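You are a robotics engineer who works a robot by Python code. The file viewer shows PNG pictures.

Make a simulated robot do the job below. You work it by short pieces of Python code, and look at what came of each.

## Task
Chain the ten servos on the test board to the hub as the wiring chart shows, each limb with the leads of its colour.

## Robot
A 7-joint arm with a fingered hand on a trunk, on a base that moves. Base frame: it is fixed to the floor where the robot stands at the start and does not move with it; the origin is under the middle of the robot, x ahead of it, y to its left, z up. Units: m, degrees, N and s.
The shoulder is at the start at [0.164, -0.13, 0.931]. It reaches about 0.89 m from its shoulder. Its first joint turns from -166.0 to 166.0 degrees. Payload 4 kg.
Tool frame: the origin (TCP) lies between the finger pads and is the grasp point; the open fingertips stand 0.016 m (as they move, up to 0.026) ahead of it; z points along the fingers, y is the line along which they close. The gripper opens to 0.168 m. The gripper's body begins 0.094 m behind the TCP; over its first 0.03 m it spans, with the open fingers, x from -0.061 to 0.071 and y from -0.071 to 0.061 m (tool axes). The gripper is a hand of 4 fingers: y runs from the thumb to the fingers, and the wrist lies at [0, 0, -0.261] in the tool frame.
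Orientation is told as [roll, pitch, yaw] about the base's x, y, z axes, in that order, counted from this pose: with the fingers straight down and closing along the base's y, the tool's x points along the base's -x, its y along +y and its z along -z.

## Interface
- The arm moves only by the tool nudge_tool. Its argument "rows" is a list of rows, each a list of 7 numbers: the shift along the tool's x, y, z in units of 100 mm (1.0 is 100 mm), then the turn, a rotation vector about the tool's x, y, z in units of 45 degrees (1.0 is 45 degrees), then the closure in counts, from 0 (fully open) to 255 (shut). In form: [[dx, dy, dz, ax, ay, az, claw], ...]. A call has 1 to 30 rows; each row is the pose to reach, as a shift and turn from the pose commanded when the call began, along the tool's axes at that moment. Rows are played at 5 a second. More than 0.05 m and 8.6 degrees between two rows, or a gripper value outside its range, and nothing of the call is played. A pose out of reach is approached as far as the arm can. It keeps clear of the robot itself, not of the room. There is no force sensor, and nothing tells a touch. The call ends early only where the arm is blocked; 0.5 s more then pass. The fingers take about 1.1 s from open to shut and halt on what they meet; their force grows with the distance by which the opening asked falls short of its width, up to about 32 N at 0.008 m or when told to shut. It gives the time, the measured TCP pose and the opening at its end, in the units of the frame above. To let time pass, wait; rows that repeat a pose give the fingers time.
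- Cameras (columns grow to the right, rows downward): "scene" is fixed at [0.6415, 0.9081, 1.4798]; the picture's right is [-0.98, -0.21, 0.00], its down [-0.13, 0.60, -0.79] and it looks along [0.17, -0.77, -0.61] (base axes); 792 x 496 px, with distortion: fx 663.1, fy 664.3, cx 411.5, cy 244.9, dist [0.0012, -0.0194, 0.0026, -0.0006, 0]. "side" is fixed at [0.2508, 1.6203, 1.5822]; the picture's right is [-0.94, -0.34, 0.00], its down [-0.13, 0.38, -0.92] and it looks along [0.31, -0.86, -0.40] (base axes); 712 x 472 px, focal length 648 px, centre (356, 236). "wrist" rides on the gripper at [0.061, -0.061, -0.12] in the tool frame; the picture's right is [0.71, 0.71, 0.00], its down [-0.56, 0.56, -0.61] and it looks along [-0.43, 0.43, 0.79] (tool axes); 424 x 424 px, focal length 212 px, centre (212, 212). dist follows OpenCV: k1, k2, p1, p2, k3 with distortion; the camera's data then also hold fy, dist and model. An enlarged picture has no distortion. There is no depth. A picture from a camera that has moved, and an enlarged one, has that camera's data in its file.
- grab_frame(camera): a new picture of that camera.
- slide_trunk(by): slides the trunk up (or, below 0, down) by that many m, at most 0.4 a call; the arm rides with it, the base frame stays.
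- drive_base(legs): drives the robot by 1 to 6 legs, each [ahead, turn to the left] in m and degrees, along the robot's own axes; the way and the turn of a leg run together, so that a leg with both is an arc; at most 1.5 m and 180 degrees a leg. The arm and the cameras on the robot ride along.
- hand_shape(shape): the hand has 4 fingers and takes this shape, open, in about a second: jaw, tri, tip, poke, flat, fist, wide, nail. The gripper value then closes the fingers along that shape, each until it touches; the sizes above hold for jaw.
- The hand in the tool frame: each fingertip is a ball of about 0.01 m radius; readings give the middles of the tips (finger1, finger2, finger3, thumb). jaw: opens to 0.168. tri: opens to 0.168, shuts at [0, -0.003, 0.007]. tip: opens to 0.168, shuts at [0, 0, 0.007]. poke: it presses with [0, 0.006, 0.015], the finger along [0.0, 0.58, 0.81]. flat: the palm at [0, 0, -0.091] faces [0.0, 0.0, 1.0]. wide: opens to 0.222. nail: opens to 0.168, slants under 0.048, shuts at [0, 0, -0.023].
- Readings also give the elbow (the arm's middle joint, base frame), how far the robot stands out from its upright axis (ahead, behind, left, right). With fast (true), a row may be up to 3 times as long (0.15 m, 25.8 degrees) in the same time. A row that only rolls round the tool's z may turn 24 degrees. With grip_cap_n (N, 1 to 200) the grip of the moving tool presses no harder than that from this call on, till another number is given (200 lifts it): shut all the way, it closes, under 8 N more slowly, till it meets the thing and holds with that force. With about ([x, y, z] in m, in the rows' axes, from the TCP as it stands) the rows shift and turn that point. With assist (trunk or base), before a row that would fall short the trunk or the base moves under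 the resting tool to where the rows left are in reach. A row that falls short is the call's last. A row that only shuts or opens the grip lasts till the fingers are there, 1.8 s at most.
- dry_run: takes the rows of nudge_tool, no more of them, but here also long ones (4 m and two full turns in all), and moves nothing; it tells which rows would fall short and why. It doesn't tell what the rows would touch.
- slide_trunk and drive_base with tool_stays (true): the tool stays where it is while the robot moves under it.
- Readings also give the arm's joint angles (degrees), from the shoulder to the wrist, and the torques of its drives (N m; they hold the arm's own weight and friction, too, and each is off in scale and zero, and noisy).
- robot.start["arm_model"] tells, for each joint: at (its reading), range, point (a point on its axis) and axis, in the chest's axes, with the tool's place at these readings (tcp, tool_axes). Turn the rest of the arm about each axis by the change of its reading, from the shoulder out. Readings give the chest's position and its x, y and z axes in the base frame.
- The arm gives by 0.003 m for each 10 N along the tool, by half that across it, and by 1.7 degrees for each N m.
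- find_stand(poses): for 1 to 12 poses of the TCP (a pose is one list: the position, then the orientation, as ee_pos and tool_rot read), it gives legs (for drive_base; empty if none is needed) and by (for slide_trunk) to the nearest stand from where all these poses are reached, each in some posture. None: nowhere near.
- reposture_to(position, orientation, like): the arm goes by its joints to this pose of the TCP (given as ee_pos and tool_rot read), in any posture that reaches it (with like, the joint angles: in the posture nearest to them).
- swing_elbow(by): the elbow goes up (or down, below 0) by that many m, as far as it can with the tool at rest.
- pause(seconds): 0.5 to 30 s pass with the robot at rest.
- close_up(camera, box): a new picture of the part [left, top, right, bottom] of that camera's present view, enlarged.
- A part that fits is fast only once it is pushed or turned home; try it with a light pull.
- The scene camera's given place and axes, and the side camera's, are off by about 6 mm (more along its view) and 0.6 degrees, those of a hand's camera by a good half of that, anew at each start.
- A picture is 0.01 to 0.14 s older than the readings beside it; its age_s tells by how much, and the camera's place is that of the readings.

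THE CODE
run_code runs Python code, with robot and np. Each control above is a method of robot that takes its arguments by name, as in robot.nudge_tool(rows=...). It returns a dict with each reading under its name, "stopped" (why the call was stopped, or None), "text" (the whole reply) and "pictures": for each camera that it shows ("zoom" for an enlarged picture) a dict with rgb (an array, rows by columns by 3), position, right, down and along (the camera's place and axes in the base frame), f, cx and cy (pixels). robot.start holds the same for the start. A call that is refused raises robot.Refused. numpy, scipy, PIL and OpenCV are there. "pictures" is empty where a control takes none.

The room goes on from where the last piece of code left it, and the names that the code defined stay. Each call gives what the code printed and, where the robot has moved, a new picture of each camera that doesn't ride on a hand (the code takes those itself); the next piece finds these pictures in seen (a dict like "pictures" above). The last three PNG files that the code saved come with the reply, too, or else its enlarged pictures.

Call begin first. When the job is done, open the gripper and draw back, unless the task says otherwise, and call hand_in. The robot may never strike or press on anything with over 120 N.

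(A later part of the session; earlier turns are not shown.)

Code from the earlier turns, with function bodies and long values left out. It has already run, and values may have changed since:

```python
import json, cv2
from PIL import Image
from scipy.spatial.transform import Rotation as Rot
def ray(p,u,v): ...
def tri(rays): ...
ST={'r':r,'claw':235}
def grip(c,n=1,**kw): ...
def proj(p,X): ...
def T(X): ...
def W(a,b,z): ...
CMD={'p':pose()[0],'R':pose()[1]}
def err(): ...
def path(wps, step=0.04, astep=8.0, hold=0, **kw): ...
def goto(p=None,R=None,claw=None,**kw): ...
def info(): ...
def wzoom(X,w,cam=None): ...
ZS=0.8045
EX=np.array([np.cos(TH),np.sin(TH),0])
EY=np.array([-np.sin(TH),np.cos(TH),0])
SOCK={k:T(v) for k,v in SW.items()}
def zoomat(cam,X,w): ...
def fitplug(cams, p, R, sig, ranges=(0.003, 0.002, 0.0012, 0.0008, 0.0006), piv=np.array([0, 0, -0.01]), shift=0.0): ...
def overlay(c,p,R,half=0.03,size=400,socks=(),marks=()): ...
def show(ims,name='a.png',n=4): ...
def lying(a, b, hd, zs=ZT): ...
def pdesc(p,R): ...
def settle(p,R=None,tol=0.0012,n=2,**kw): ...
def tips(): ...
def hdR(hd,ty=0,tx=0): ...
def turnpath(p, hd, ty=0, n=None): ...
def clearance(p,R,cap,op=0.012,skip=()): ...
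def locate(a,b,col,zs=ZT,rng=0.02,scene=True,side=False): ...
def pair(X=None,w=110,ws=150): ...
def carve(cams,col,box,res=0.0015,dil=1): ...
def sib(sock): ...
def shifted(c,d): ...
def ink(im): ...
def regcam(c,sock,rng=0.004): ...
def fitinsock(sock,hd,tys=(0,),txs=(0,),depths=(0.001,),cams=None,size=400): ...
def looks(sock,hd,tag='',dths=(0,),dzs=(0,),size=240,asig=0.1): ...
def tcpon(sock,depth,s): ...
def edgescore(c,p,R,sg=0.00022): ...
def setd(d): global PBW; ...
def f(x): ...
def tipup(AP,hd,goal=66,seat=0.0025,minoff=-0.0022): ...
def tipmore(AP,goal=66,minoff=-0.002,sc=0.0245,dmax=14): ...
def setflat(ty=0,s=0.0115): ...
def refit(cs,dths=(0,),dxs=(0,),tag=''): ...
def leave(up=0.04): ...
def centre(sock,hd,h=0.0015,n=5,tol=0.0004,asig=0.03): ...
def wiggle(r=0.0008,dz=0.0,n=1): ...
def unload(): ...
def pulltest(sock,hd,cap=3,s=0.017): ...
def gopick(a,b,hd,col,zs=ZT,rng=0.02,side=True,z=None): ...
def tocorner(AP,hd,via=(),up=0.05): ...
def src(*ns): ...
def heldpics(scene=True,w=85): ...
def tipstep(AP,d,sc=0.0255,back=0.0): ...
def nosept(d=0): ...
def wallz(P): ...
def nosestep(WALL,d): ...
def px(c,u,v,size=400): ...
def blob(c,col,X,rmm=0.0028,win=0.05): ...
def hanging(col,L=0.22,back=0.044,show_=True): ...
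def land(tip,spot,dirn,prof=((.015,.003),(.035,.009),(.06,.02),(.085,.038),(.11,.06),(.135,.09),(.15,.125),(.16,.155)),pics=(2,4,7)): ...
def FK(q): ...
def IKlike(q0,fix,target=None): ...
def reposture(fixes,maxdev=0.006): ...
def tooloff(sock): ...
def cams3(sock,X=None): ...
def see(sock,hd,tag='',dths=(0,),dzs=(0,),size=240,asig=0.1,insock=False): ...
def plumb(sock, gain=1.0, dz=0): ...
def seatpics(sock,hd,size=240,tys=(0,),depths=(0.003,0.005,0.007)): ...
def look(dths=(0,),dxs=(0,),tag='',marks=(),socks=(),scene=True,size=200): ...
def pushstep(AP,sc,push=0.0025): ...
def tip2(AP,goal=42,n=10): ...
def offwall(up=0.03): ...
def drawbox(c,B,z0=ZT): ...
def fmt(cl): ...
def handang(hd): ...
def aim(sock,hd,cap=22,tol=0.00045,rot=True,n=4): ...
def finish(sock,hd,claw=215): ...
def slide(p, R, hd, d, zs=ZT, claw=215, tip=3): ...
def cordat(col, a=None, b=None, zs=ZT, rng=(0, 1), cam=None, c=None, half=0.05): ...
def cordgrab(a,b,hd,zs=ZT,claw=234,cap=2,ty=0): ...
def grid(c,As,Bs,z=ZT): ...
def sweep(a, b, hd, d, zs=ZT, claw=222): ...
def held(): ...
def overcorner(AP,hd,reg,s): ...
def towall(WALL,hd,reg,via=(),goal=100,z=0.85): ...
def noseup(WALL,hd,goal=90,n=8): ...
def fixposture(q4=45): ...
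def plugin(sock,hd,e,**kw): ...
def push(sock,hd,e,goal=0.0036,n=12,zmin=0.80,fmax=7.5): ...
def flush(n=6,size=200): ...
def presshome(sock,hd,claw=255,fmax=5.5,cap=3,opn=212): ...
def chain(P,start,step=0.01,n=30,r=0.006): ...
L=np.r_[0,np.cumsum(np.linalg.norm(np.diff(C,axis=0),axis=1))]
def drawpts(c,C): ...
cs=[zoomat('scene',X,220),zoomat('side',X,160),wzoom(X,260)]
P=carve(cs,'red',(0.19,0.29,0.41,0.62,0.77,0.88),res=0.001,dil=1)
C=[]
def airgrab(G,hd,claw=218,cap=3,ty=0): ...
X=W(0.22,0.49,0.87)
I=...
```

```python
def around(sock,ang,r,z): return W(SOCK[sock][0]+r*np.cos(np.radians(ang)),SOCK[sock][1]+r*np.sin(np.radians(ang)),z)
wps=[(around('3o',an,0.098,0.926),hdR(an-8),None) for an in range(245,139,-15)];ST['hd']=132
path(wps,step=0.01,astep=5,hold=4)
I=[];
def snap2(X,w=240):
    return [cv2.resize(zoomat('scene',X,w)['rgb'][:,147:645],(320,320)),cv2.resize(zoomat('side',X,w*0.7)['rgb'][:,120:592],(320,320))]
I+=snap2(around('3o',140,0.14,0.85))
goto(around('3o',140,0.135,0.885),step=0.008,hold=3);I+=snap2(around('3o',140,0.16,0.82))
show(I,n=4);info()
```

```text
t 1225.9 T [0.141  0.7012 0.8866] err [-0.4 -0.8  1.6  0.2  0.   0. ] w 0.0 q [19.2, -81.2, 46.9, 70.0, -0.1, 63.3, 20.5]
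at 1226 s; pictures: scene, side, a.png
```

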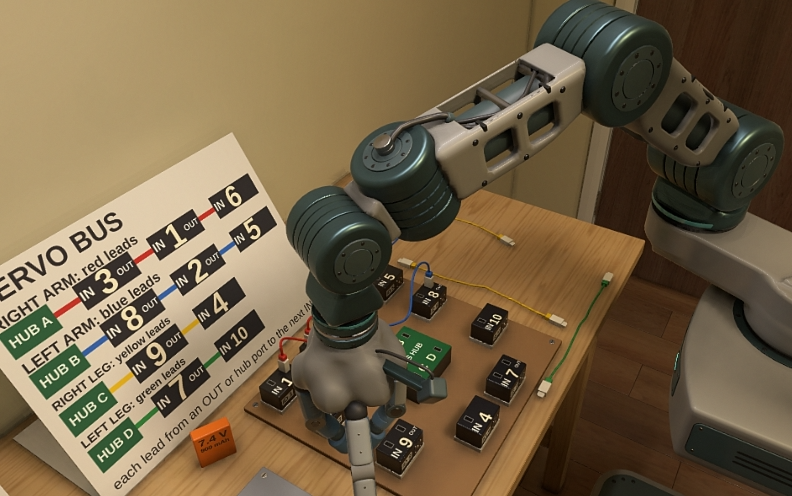

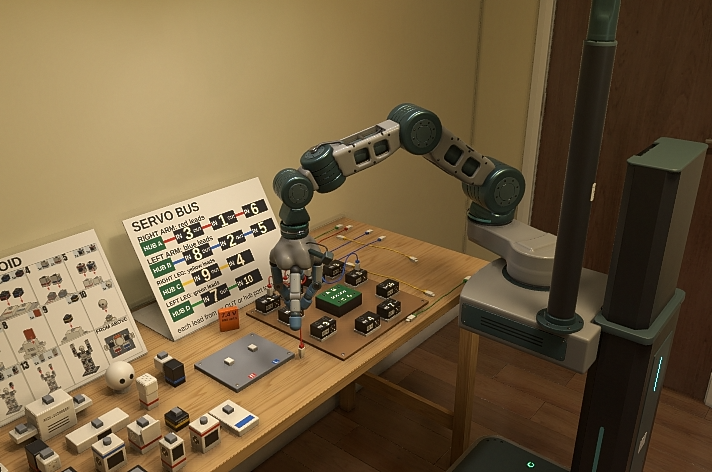

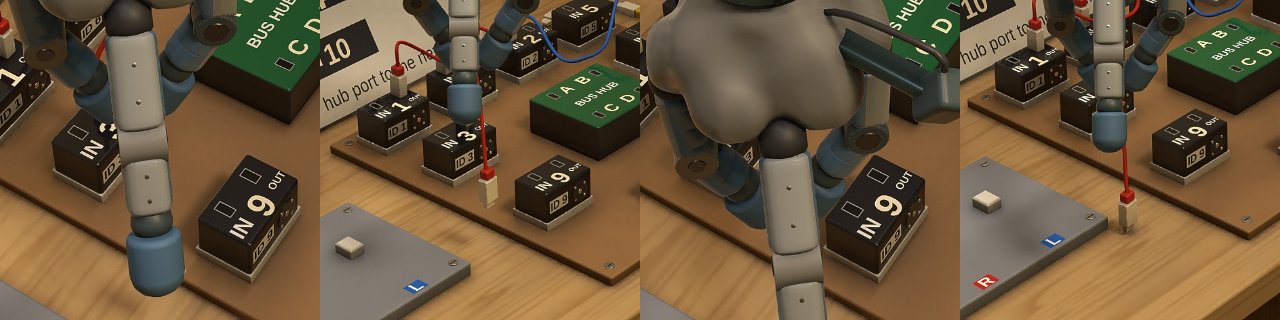

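```python
def hang2(col,X,cams=None):
    cams=cams or [wzoom(X,110),zoomat('side',X,100)]
    bs=[blob(c,col,X,win=0.04) for c in cams];B,r=tri([ray(c,b[0],b[1]) for c,b in zip(cams,bs)]);best=None;print('boot',T(B),np.round(r,4),[round(b[2]*1000,1) for b in bs])
    for h in range(0,180,20):
        o=fitplug(cams,B-[0,0,0.0245],hdR(h),[0.003]*3+[0.15,0.15,0.3],ranges=(0.002,0.0012,0.0008),shift=0.002)
        if best is None or sum(o[2])>sum(best[2]): best=o
    pp,Rp,q,_=best;tip=pp+Rp[:,2]*0.007;h=np.degrees(np.arctan2(Rp[:,0]@EY,Rp[:,0]@EX))%180
    print('hang tip',T(tip),'thin axis heading %.0f'%h,q);show([overlay(c,pp,Rp,size=300,half=0.03) for c in cams],n=2);return tip,h
tip,h=hang2('red',W(0.10,0.74,0.81))
```

```text
boot [0.1133 0.7216 0.7932] [0.0001 0.0001] [np.float64(4.1), np.float64(4.7)]
hang tip [0.1134 0.7217 0.7614] thin axis heading 4 [92, 100]
at 1226 s; pictures: a.png
```

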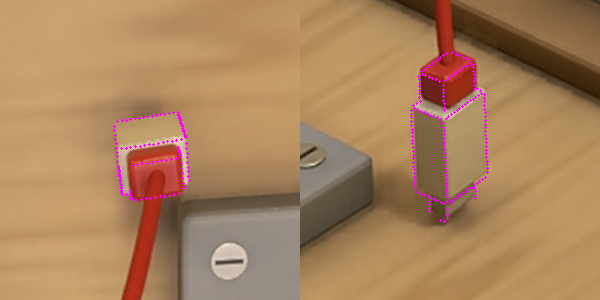

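```python
goto(around('3o',140,0.125,0.90),step=0.008);goto(around('3o',140,0.092,0.938),step=0.008,hold=2)
wps=[(around('3o',an,0.092,0.938),hdR(132+(an-140)*0.76),None) for an in range(155,251,16)];ST['hd']=132+(251-16-140+15)*0.76
path(wps,step=0.01,astep=5,hold=6);ST['hd']=float(np.degrees(np.arctan2(CMD['R'][:,0]@EY,CMD['R'][:,0]@EX))%360);print(ST['hd']);info()
X=CMD['p']+CMD['R']@[0.035,0,0.093]
tip,h=hang2('red',X,[wzoom(X,110),zoomat('side',X,100),zoomat('scene',X,130)])
```

```text
204.19999999999996
t 1234.2 T [0.1916 0.5403 0.9392] err [-0.5  0.4  1.2 -0.2 -0.1  0.2] w 0.0 q [36.6, -82.7, 30.0, 86.3, -0.2, 63.6, -67.5]
boot [0.1566 0.5295 0.8461] [0.0007 0.0005 0.0005] [np.float64(3.9), np.float64(4.8), np.float64(4.1)]
hang tip [0.1565 0.5302 0.816 ] thin axis heading 9 [101, 103, 99]
at 1234 s; pictures: scene, side, a.png
```

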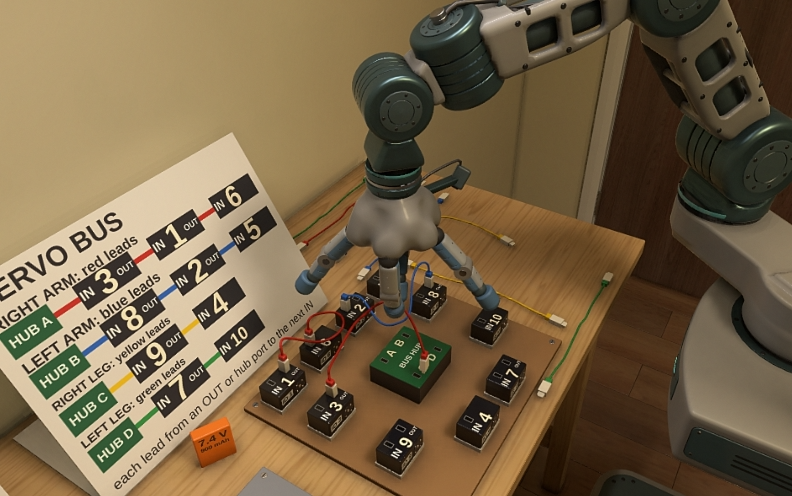

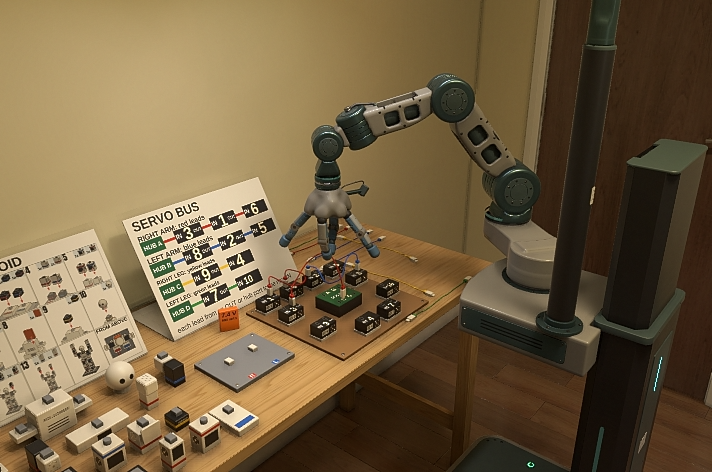

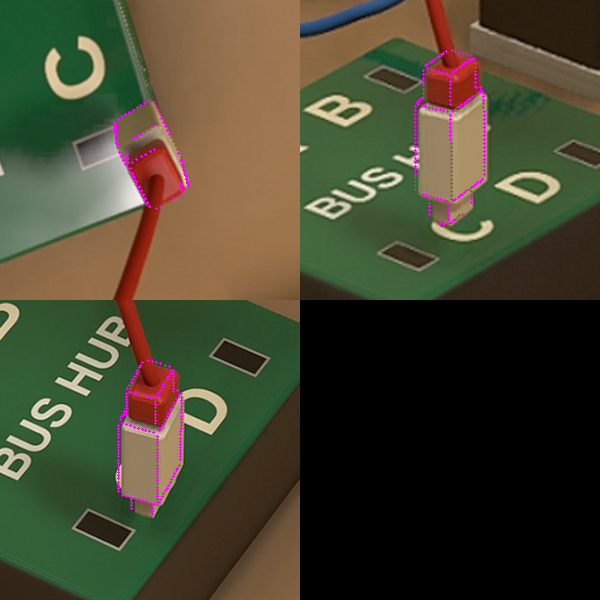

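```python
I=land(tip,W(0.174,0.517,ZS),9,prof=((.008,.002),(.018,.008),(.028,.018),(.036,.032),(.042,.048),(.046,.06)),pics=(2,5))
grip(240,1,grip_cap_n=1);grip(228,1);grip(205,2);I+=[cv2.resize(i,(330,330)) for i in snap2(W(0.21,0.53,0.83),200)]
goto(CMD['p']+[0,0,0.05],step=0.01,hold=2);I+=[cv2.resize(i,(330,330)) for i in snap2(W(0.21,0.53,0.83),200)]
show(I,n=6);info()
```

```text
t 1245.8 T [0.2562 0.5329 0.9172] err [ 1.2 -1.1  0.7 -0.2 -0.1  0.2] w 0.0336 q [31.2, -70.6, 37.6, 78.4, -0.3, 64.0, -74.2]
at 1247 s; pictures: scene, side, a.png
```

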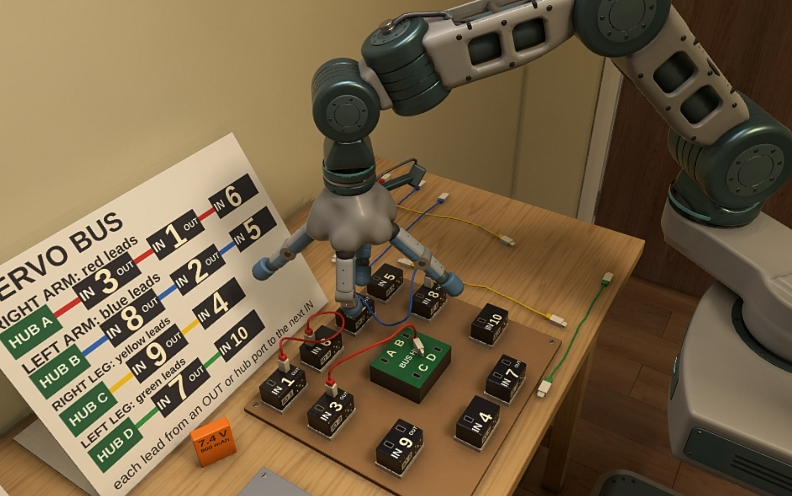

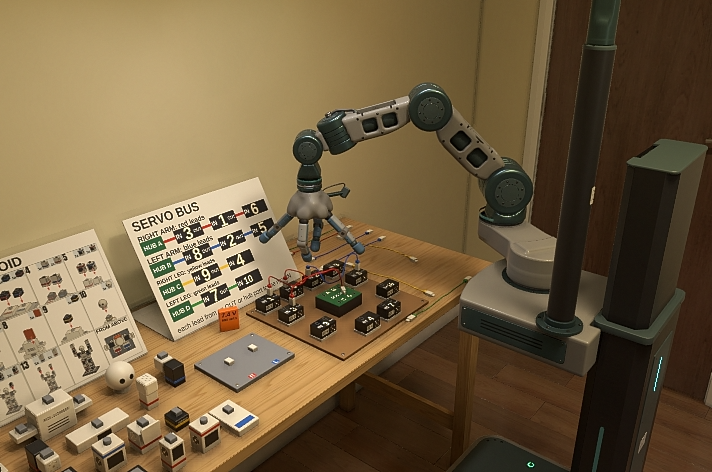

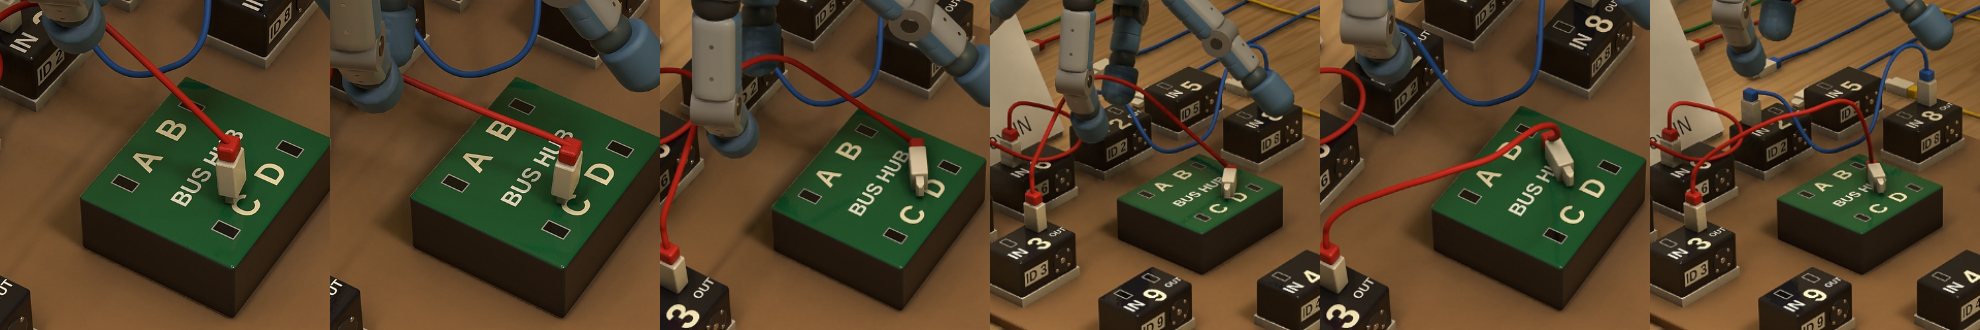

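```python
path(turnpath(W(0.20,0.50,0.93),150))
p,R=gopick(0.182,0.497,145,'red',zs=ZS,z=0.88)
```

```text
guess 1.27 0.1900 0.4890 144
centre [0.1887 0.49   0.8101] heading 143.6 down 0.6 widthaxis az -37.8 el -89.4 [110, 132]
at 1250 s; pictures: scene, side, b.png
```

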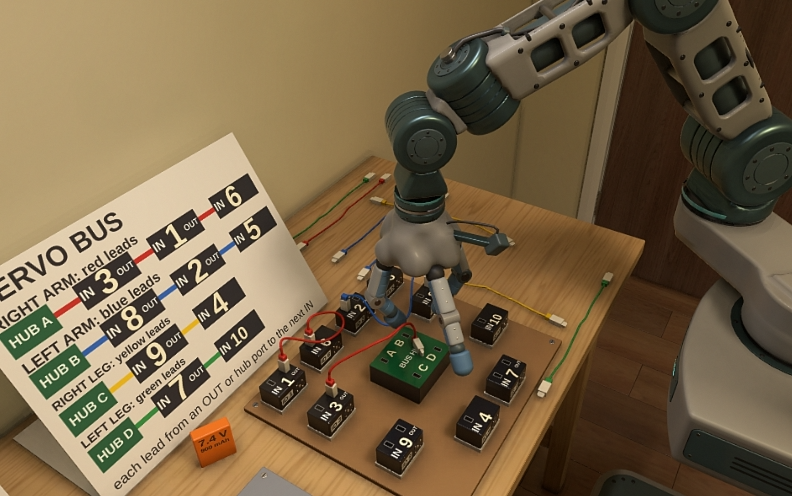

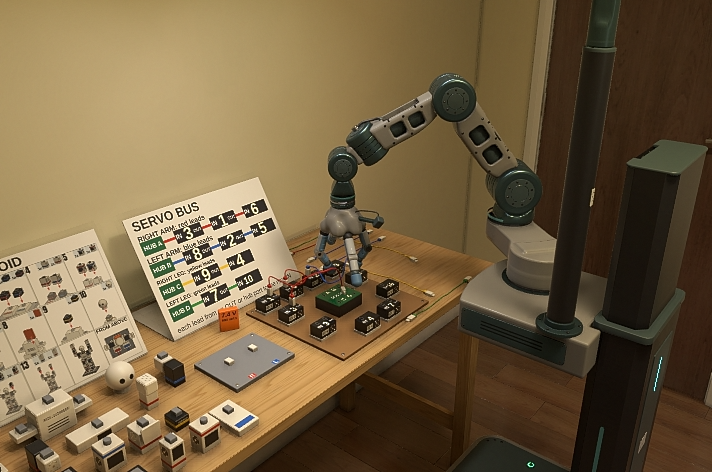

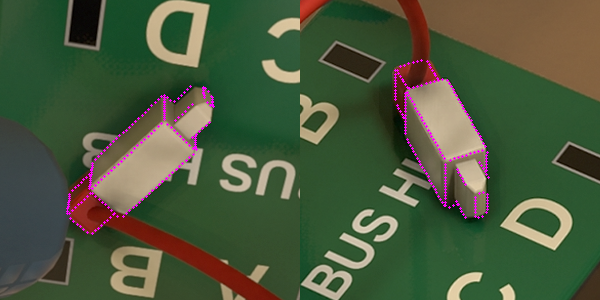

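```python
PL=(p.copy(),R.copy())
goto(CMD['p']+[0,0,0.05],step=0.02);path(turnpath(W(0.10,0.43,0.96),150),hold=1)
X=W(0.215,0.53,0.83);cs=[zoomat('scene',X,200),zoomat('side',X,150),wzoom(X,240)]
P=carve(cs,'red',(0.17,0.28,0.46,0.62,0.805,0.90),res=0.001,dil=0.6);print(len(P))
C=[]
for b in np.arange(0.475,0.615,0.01):
    Q=P[np.abs(P[:,1]-b)<0.002]
    if len(Q): C.append(np.median(Q,0));print(np.round(C[-1],4),np.round(Q.std(0)*1000,1),len(Q))
Image.fromarray(np.hstack([drawpts(c,C) for c in cs])).save('a.png')
```

```text
6606
[0.198 0.484 0.819] [2.1 1.1 3.3] 133
[0.183 0.516 0.876] [1.3 0.4 1.7] 39
[0.183 0.525 0.885] [2.1 1.1 1.9] 149
[0.185 0.534 0.89 ] [3.  1.1 2.5] 183
[0.186 0.545 0.892] [3.2 1.1 3.1] 223
[0.187 0.554 0.892] [3.6 1.1 3.6] 255
[0.188 0.564 0.893] [3.4 1.1 2.9] 231
[0.196 0.575 0.89 ] [3.  1.1 2.7] 189
[0.203 0.584 0.887] [2.6 1.1 2.6] 118
[0.225 0.595 0.864] [22.6  1.1 31.8] 130
[0.254 0.605 0.817] [3.5 1.1 4. ] 291
[0.246 0.615 0.829] [3.9 1.1 6.3] 811
at 1253 s; pictures: scene, side, a.png
```

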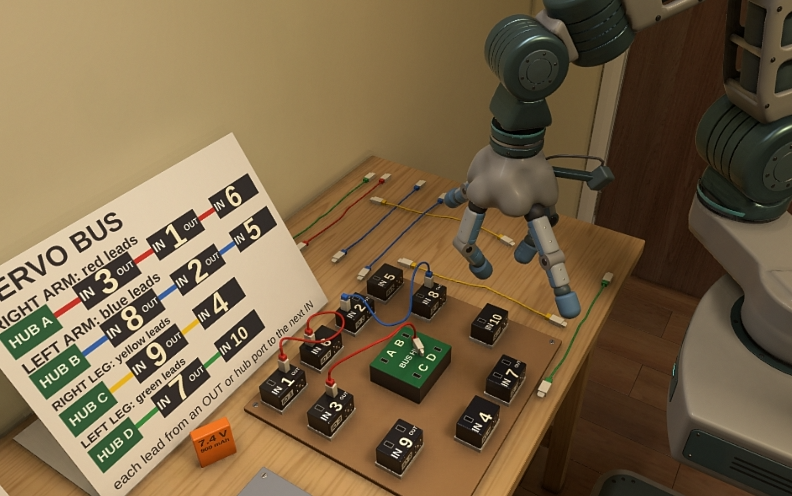

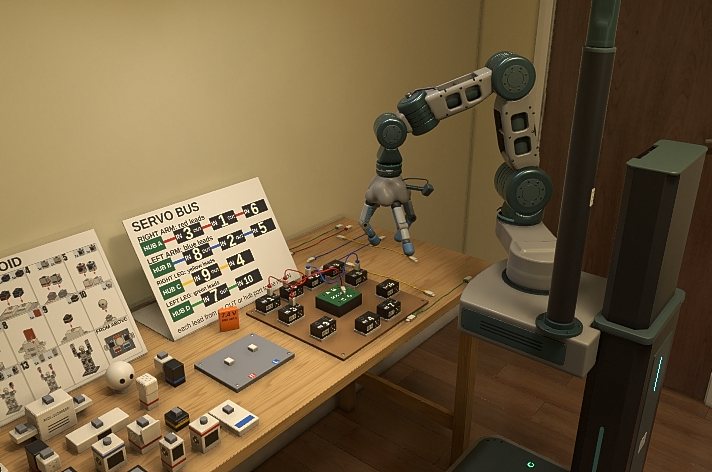

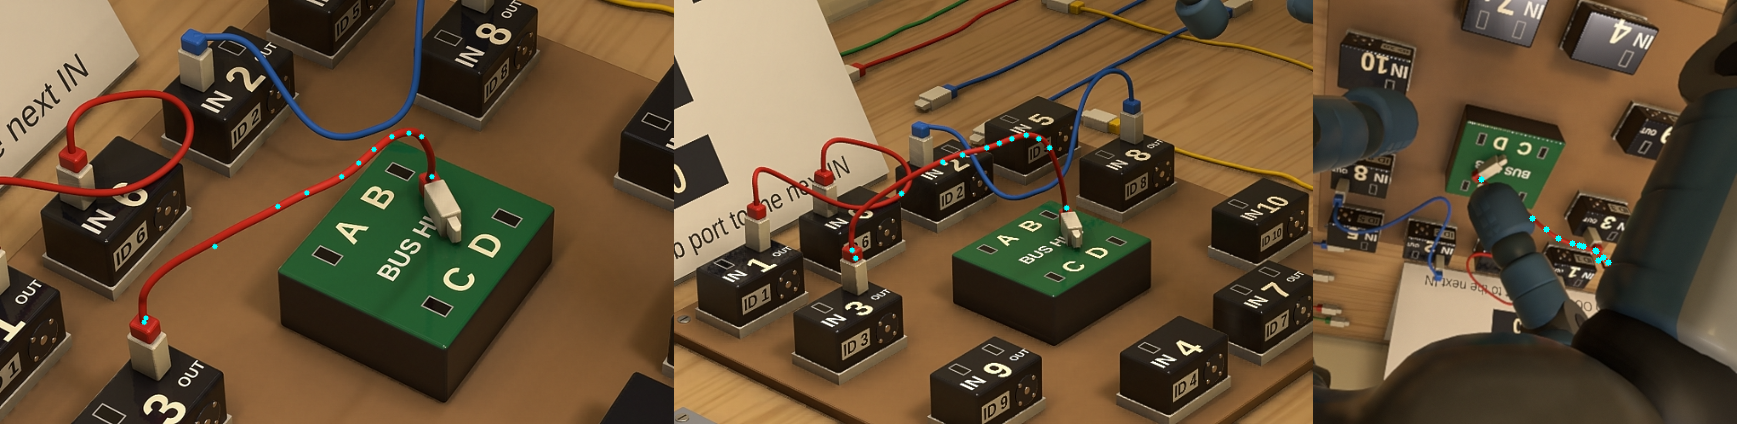

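```python
def rollflat(p,R,zs,sgn=1,claw=205,hd=None):
    z=R[:,2];h=np.degrees(np.arctan2(z@EY,z@EX));h0=ST['hd'] if hd is None else hd;h+=360*round((h0-h)/360)
    Rg=hdR(h);G=np.r_[(p-z*0.009)[:2],0]
    print(fmt(clearance(G+[0,0,zs+0.019],Rg,1,0.033)),fmt(clearance(G+[0,0,zs+0.019]+sgn*Rg[:,1]*0.022,Rg,1,0.033)))
    path(turnpath(G+[0,0,max(CMD['p'][2],zs+0.07)],h));goto(None,None,claw,hold=1,grip_cap_n=2)
    settle(G+[0,0,zs+0.035],Rg,step=0.012);settle(G+[0,0,zs+0.0195],Rg,step=0.005)
    t=np.array(ST['r']['fingertips']);gap=(abs(t[3,1]) if sgn>0 else t[1,1])-0.0105-0.0043
    goto(CMD['p']+sgn*Rg[:,1]*(gap+0.0095),step=0.002,hold=2);goto(CMD['p']-sgn*Rg[:,1]*0.005,step=0.004)
    goto(CMD['p']+[0,0,0.04],step=0.01,hold=1)
rollflat(*PL,ZS)
p,R,ims=locate(0.195,0.498,'red',zs=ZS,side=True);show(ims,n=2)
```

```text
{'rear': (25.6, 's5'), 'pinch': (3.5, 'hub'), 'front': (20.2, 's4')} {'rear': (19.4, 's2'), 'pinch': (3.5, 'hub'), 'front': (26.0, 's4')}
guess 0.80 0.1930 0.4972 -174
centre [0.1959 0.4978 0.8111] heading -172.3 down -3.9 widthaxis az 108.5 el -69.9 [42, 42]
at 1266 s; pictures: scene, side, a.png
```

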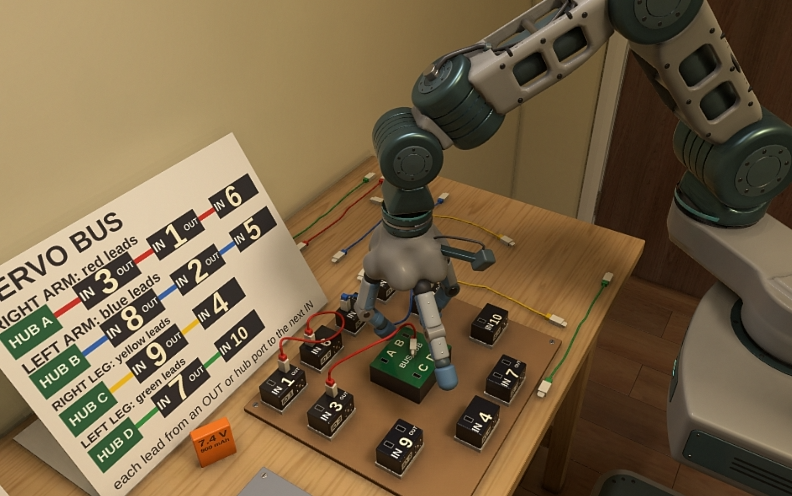

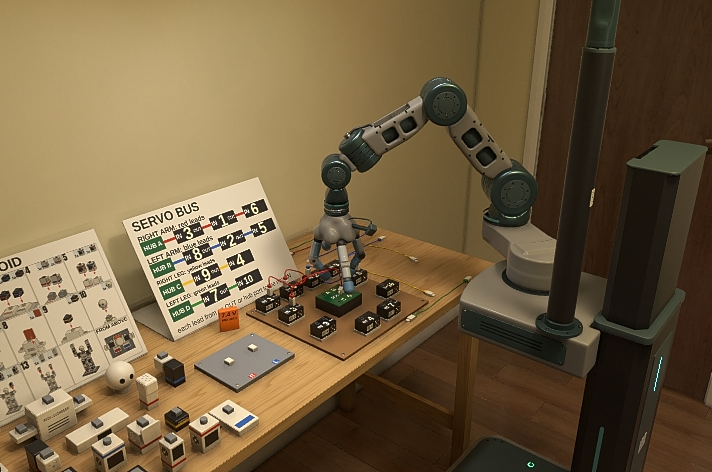

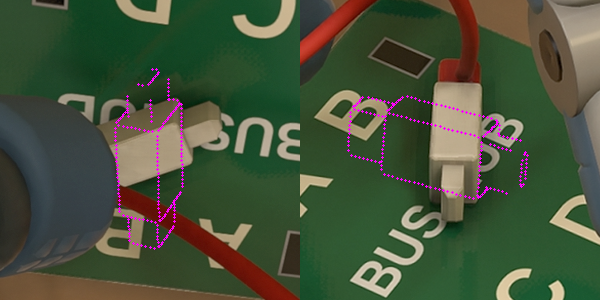

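```python
def refind(a,b,hds,zs,rolls=(0,90),rng=0.004,cams=None):
    X=W(a,b,zs+0.005);cams=cams or [wzoom(X,90),zoomat('scene',X,110),zoomat('side',X,90)];res=[]
    for hd in hds:
      for da in (-rng,0,rng):
        for db in (-rng,0,rng):
          for ro in rolls:
            p,R=lying(a+da,b+db,hd,zs+(0.002 if ro else 0));R=R@Rot.from_euler('z',ro,degrees=True).as_matrix()
            res.append(fitplug(cams[:2],p,R,[0.001,0.003,0.003,0.2,0.08,0.08] if not ro else [.003,.001,.003,.08,.2,.08],ranges=(0.0025,0.0012),shift=0.001))
    best=max(res,key=lambda o:sum(o[2]))
    p,R,q,x=fitplug(cams,best[0],best[1],[0.002,0.002,0.002,0.1,0.1,0.1],ranges=(0.001,0.0008,0.0006),shift=0.001)
    print(pdesc(p,R),q);return p,R,[overlay(c,p,R,size=260,half=0.028) for c in cams]
p,R,ims=refind(0.194,0.497,(115,125),ZS,rolls=(90,))
def rolltop(p,R,zs,sgn=1,claw=215,d=0.012,press=0.0012):
    z=R[:,2];h=np.degrees(np.arctan2(z@EY,z@EX));h+=360*round((ST['hd']-h)/360);Rg=hdR(h);ST['hd']=h
    goto(None,Rg,claw,hold=2,grip_cap_n=2);t=np.array(ST['r']['fingertips'][3 if sgn>0 else 1]);c=p-z*0.009
    G=np.r_[c[:2],0]-Rg@t*[1,1,0]+sgn*Rg[:,1]*0.001
    settle(G+[0,0,zs+0.04],Rg,tol=0.001,step=0.01);goto(G+[0,0,zs+0.013+0.0162-press],step=0.003,hold=1);print('press',np.round(err(),1))
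    goto(CMD['p']+sgn*Rg[:,1]*d,step=0.002,hold=1);goto(CMD['p']+[0,0,0.035],step=0.01,hold=1)
rolltop(p,R,ZS,1)
ims+=[cv2.resize(i,(260,260)) for i in snap2(W(0.2,0.5,0.81),110)];show(ims,n=5)
```

```text
centre [0.194  0.4953 0.8104] heading 117.1 down 1.5 widthaxis az -101.2 el -88.1 [62, 94, 125]
press [-1.1  1.3  1.   0.1 -0.1 -0. ]
at 1273 s; pictures: scene, side, a.png
```

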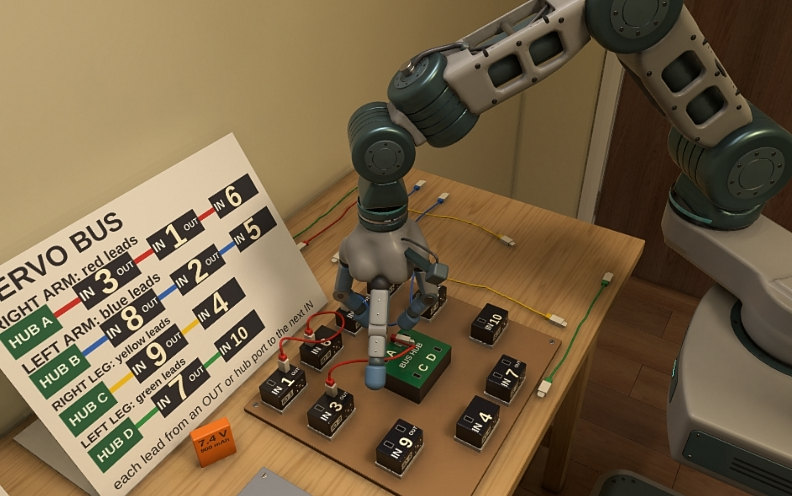

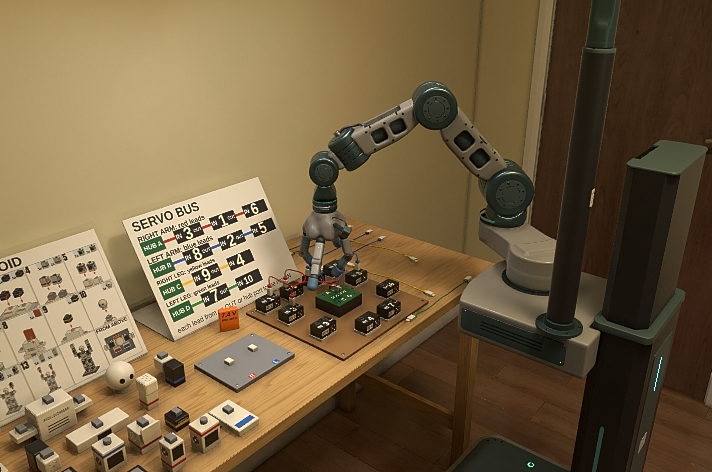

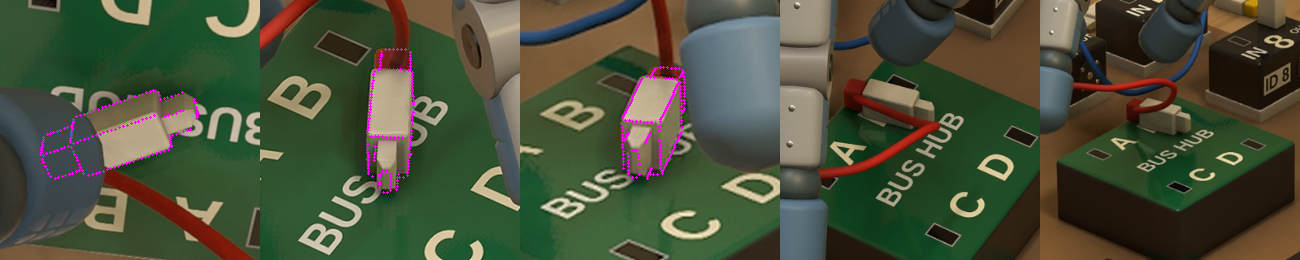

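```python
goto(CMD['p']+[0,0,0.06],step=0.015);path(turnpath(W(0.13,0.42,0.95),110),hold=1)
X=W(0.21,0.51,0.83);cs=[zoomat('scene',X,150),zoomat('side',X,110),wzoom(X,180)]
p,R,ims=refind(0.215,0.495,(175,185,195),ZS,rolls=(90,0))
J=T(p-R[:,2]*0.0275);print('boot top',J)
P=carve(cs,'red',(0.15,0.27,0.46,0.60,0.805,0.90),res=0.001,dil=0.5);print(len(P))
D=np.linalg.norm(P-J,axis=1);C=[]
for r in np.arange(0.01,0.09,0.007):
    Q=P[np.abs(D-r)<0.0015]
    if len(Q): C.append(np.median(Q,0));print(round(r,3),np.round(C[-1],4),np.round(Q.std(0)*1000,1),len(Q))
Image.fromarray(np.hstack([drawpts(c,C+[J]) for c in cs])).save('a.png')
```

```text
centre [0.2123 0.4917 0.8108] heading -170.1 down -0.9 widthaxis az -92.4 el -85.6 [71, 132, 116]
boot top [0.2298 0.4948 0.8105]
2143
0.01 [0.223 0.498 0.817] [1.4 1.8 1.7] 73
0.017 [0.216 0.501 0.818] [1.  1.2 0.8] 33
0.024 [0.21  0.504 0.821] [0.9 1.2 0.8] 36
0.031 [0.205 0.506 0.825] [1.  1.1 0.8] 37
0.038 [0.199 0.509 0.828] [0.9 1.2 0.8] 37
0.045 [0.194 0.512 0.832] [0.9 1.2 0.9] 40
0.052 [0.189 0.515 0.836] [0.9 1.3 1. ] 43
0.059 [0.185 0.519 0.84 ] [0.9 2.1 1.5] 73
0.066 [0.181 0.524 0.844] [1.1 2.8 1.8] 103
0.073 [0.177 0.526 0.849] [1.3 3.2 1.7] 78
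0.08 [0.173 0.529 0.855] [1.8 3.4 1.7] 48
0.087 [0.17  0.533 0.861] [1.3 2.3 1.5] 50
at 1276 s; pictures: scene, side, a.png
```

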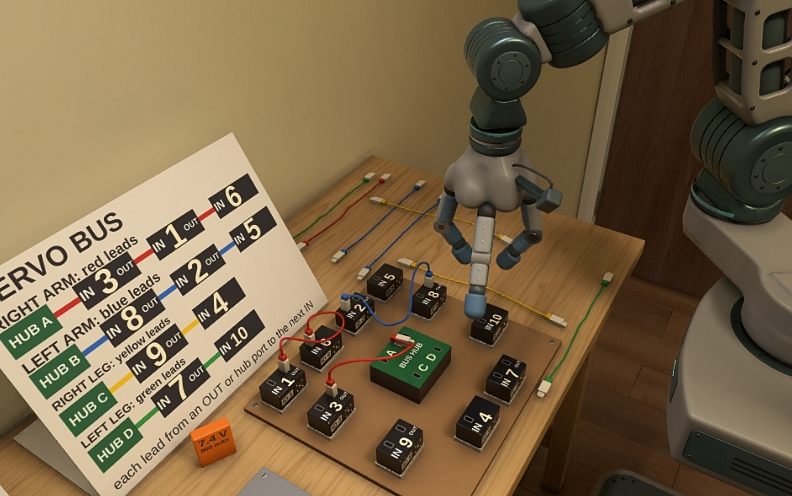

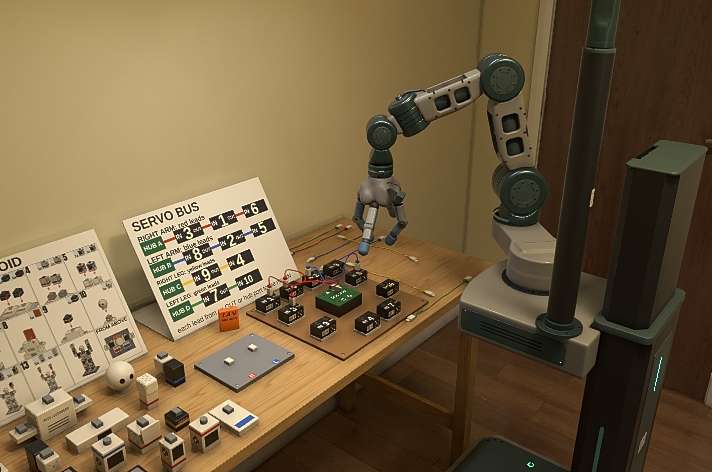

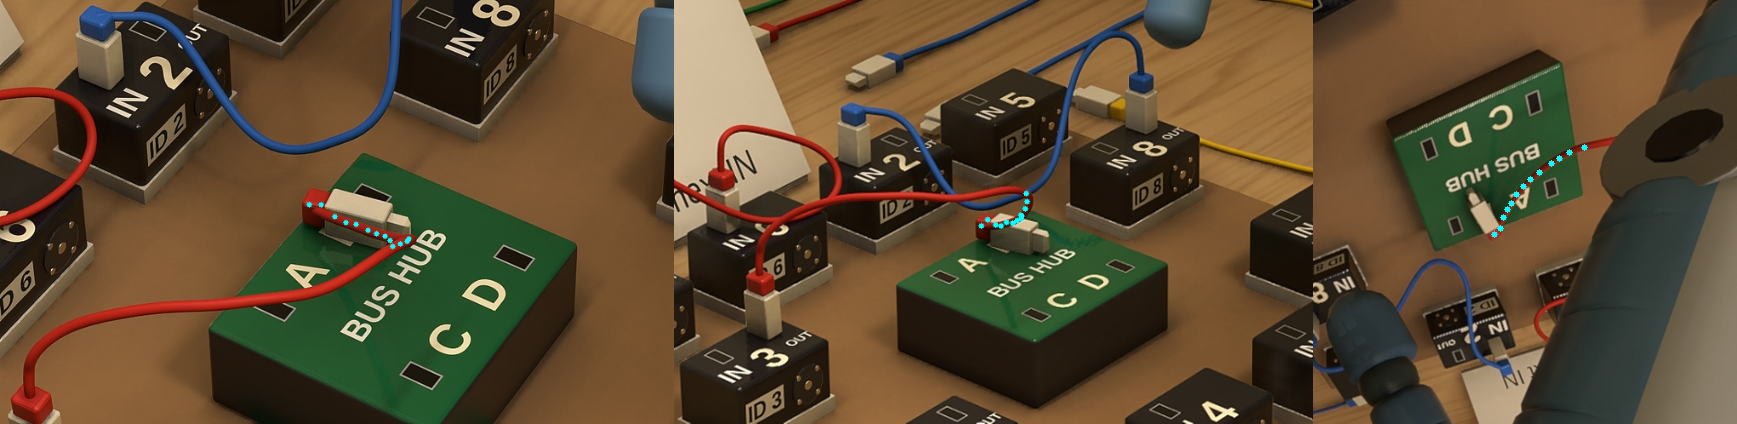

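```python
airgrab(W(0.197,0.5098,0.830),152,claw=226)
path([(CMD['p']+[0,0,0.02]-EX*0.004,None,None),(CMD['p']+[0,0,0.052]-EX*0.012-EY*0.01,None,None)],step=0.008,hold=6)
X=CMD['p']+CMD['R']@[-0.028,0,0.036]
tip,h=hang2('red',X,[wzoom(X,130),zoomat('side',X,100),zoomat('scene',X,130)]);info()
```

```text
{'rear': (15.6, 'plug2i'), 'pinch': (16.5, 'hub'), 'front': (27.8, 's4')}
w 0.0 side x 116 z -6.1 | f2 [ 0.1 10.5  9.2] th [-0.4 -8.2  9.4]
boot [0.1861 0.5138 0.8692] [0.0008 0.0042 0.0046] [np.float64(2.0), np.float64(3.2), np.float64(1.9)]
hang tip [0.1868 0.514  0.8364] thin axis heading 90 [18, 90, 20]
t 1286.6 T [0.1854 0.4988 0.8901] err [ 0.4 -1.   1.6 -0.1  0.2  0.1] w 0.0 q [37.6, -80.5, 28.2, 99.8, -0.1, 51.9, -18.7]
at 1287 s; pictures: scene, side, a.png
```

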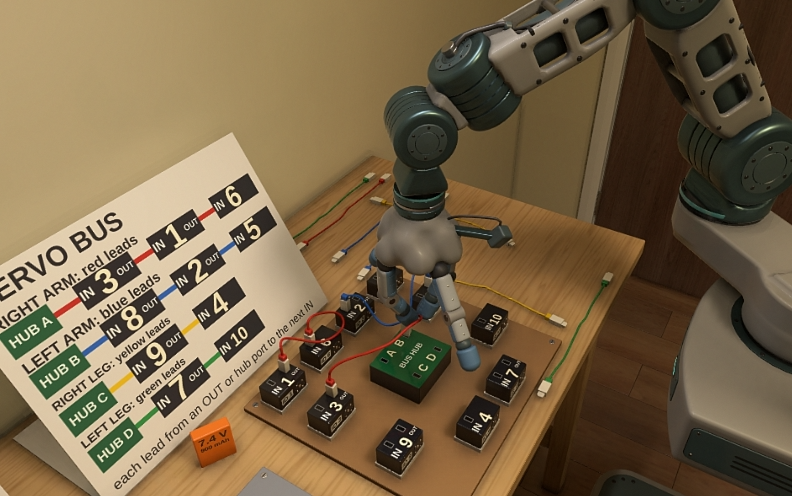

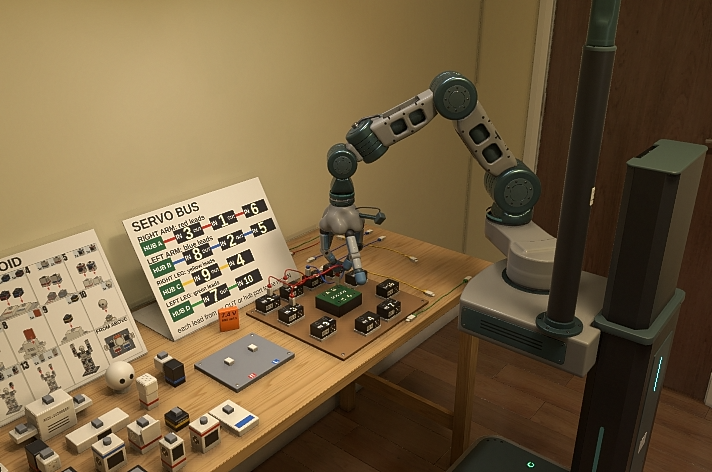

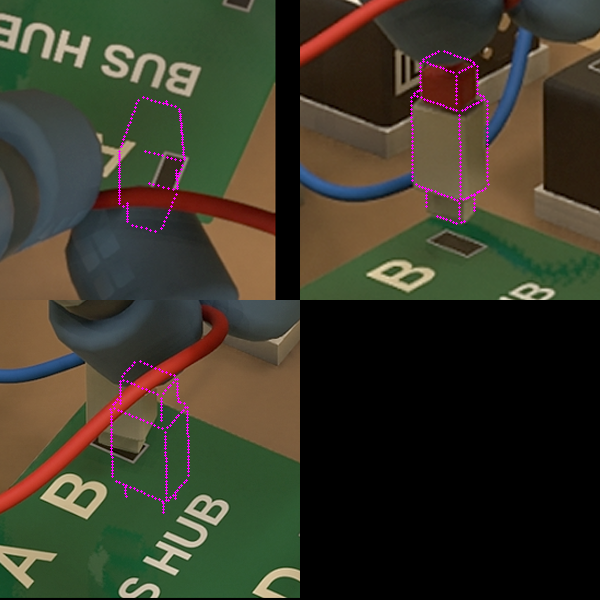

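```python
def hang3(tip0,h0,cam='side',rng=0.05):
    X=tip0+[0,0,0.02];cams=[zoomat('side',X,110),zoomat('scene',X,150)];o_=cams[0]['position'];u=(tip0-o_)/np.linalg.norm(tip0-o_);res=[]
    for t in np.arange(-rng,rng,0.005):
        res.append(fitplug(cams,tip0+u*t+[0,0,0.007],hdR(h0),[0.003]*3+[0.1,0.1,0.2],ranges=(0.002,0.0012,0.0008),shift=0.0007))
    pp,Rp,q,_=max(res,key=lambda o:sum(o[2]));tip=pp+Rp[:,2]*0.007;h=np.degrees(np.arctan2(Rp[:,0]@EY,Rp[:,0]@EX))%180
    print('hang tip',T(tip),'thin axis heading %.0f'%h,q);show([overlay(c,pp,Rp,size=300,half=0.03) for c in cams],n=2);return tip,h
tip,h=hang3(tip,90)
```

```text
hang tip [0.2106 0.4869 0.8174] thin axis heading 103 [114, 65]
at 1287 s; pictures: a.png
```

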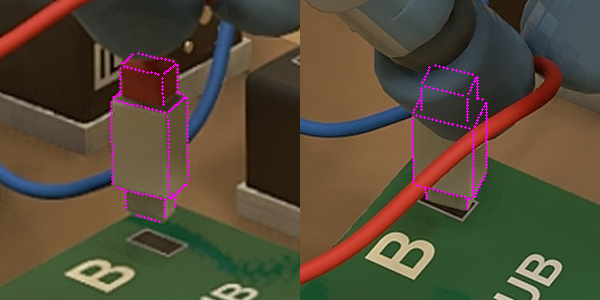

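```python
rel=CMD['R'].T@(tip-CMD['p']);Rn=hdR(118);ST['hd']=118
spot=W(0.197,0.481,ZS);S=spot-Rn@rel
goto(S+[0,0,0.010],Rn,step=0.006,astep=4,hold=6);goto(S-[0,0,0.0005],step=0.003,hold=1)
u=np.cos(np.radians(103))*EX+np.sin(np.radians(103))*EY;I=[]
for k,an in enumerate((15,30,45,60,72,84)):
    goto(S+u*(0.0345*np.sin(np.radians(an))+0.004*min(an/30,1))-[0,0,0.0345*(1-np.cos(np.radians(an)))+0.001],step=0.005)
    if k in (2,5): I+=snap2(W(0.195,0.50,0.82),130)
show(I,n=4);info()
```

```text
t 1296.2 T [0.173  0.5428 0.8444] err [-1.3 -0.5  0.7 -0.1 -0.1 -0.3] w 0.0 q [31.6, -79.5, 34.4, 99.2, 0.1, 46.5, 19.9]
at 1296 s; pictures: scene, side, a.png
```

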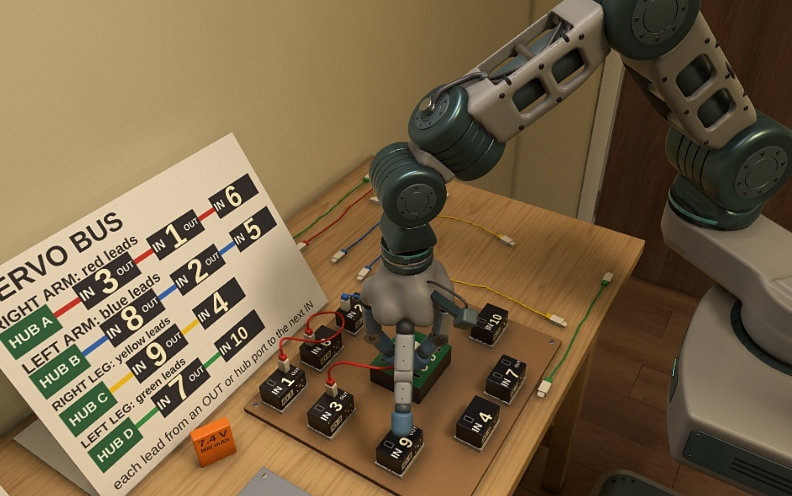

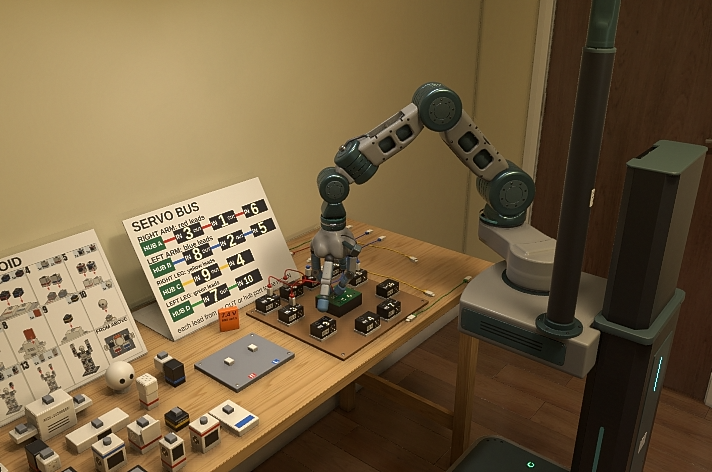

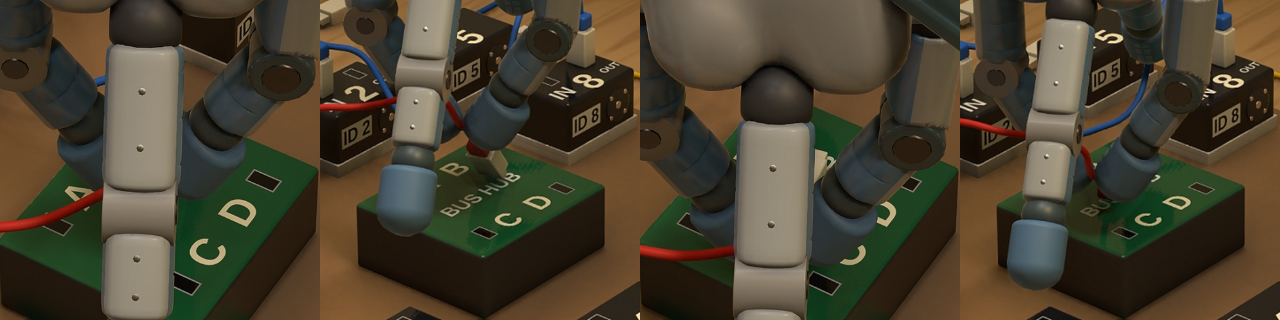

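```python
grip(240,1,grip_cap_n=1);grip(228,1);grip(205,2)
goto(CMD['p']+[0,0,0.09],step=0.01,hold=1);path(turnpath(W(0.13,0.44,0.95),120),hold=1)
X=W(0.2,0.51,0.83);cs=[zoomat('scene',X,150),zoomat('side',X,110),wzoom(X,180)]
Image.fromarray(np.hstack([drawpts(c,[[0.194,0.497,0.808]]) for c in cs])).save('a.png')
```

```text
at 1303 s; pictures: scene, side, a.png
```

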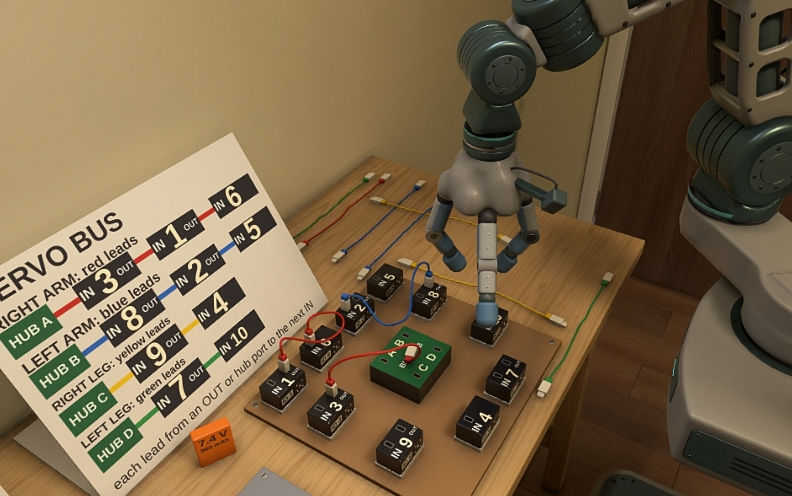

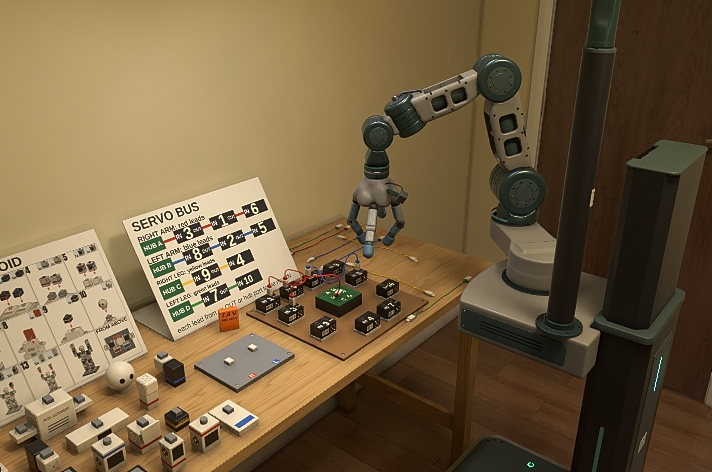

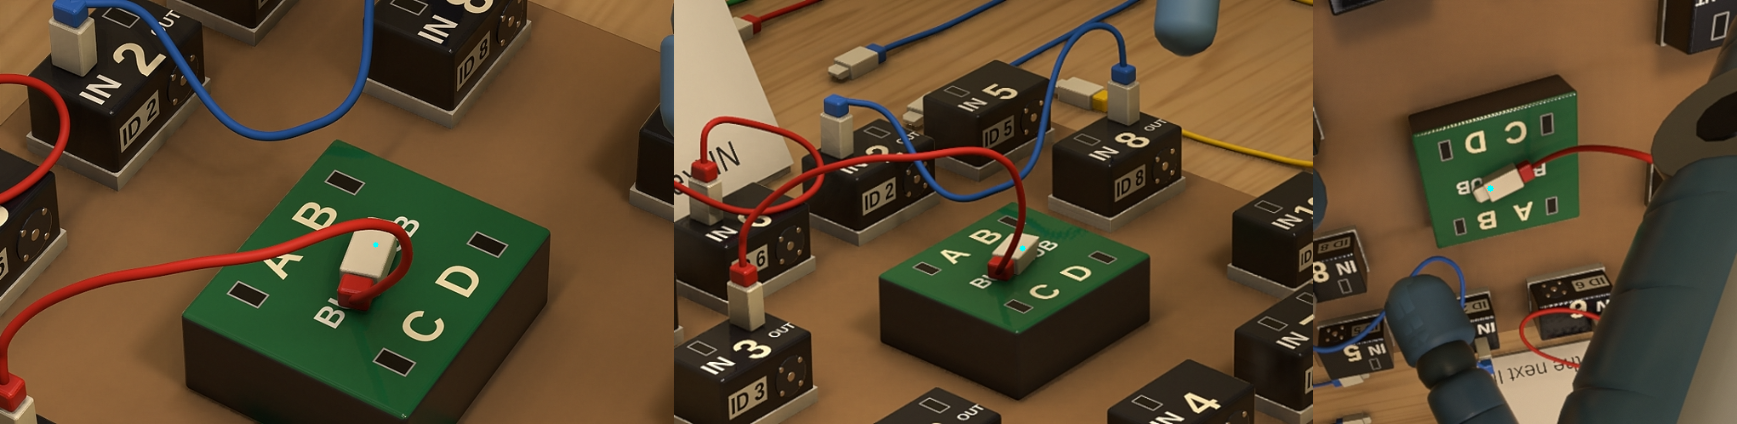

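```python
p,R,ims=refind(0.194,0.503,(280,290),ZS,rolls=(0,))
def hover(p,R,zs,s,opening=215,z=0.030,n=2,hd=None,ty=0):
    ims=[]
    for i in range(n):
        zz=R[:,2];h=np.degrees(np.arctan2(zz@EY,zz@EX));h+=360*round(((ST['hd'] if hd is None else hd)-h)/360);G=np.r_[(p-zz*s)[:2],0]
        if CMD['p'][2]>zs+0.07: path(turnpath(G+[0,0,max(CMD['p'][2],zs+0.11)],h),hold=1)
        ST['hd']=h;settle(G+[0,0,zs+z],hdR(h,ty),claw=opening,step=0.01,grip_cap_n=1)
        c=T(p-zz*0.00975);p0=p;p,R,ims=refind(c[0],c[1],(h,),zs,rolls=(0,))
        if np.linalg.norm(p-p0)<0.003: break
    return p,R,ims
p,R,ims2=hover(p,R,ZS,0.015,hd=285);show(ims+ims2,n=3);info()
```

```text
centre [0.1918 0.5036 0.8084] heading -75.1 down -0.7 widthaxis az -165.1 el -1.3 [160, 96, 103]
centre [0.1968 0.5036 0.8087] heading -77.4 down 1.5 widthaxis az -167.5 el -4.1 [32, 61, 54]
centre [0.1931 0.5084 0.8094] heading -74.2 down -0.0 widthaxis az -164.2 el 4.8 [52, 42, 53]
t 1315.4 T [0.1956 0.5086 0.8338] err [-0.  -0.1 -0.7 -0.1  0.  -0.1] w 0.033 q [37.1, -79.9, 37.2, 97.2, 0.0, 45.7, -149.8]
at 1318 s; pictures: scene, side, a.png
```

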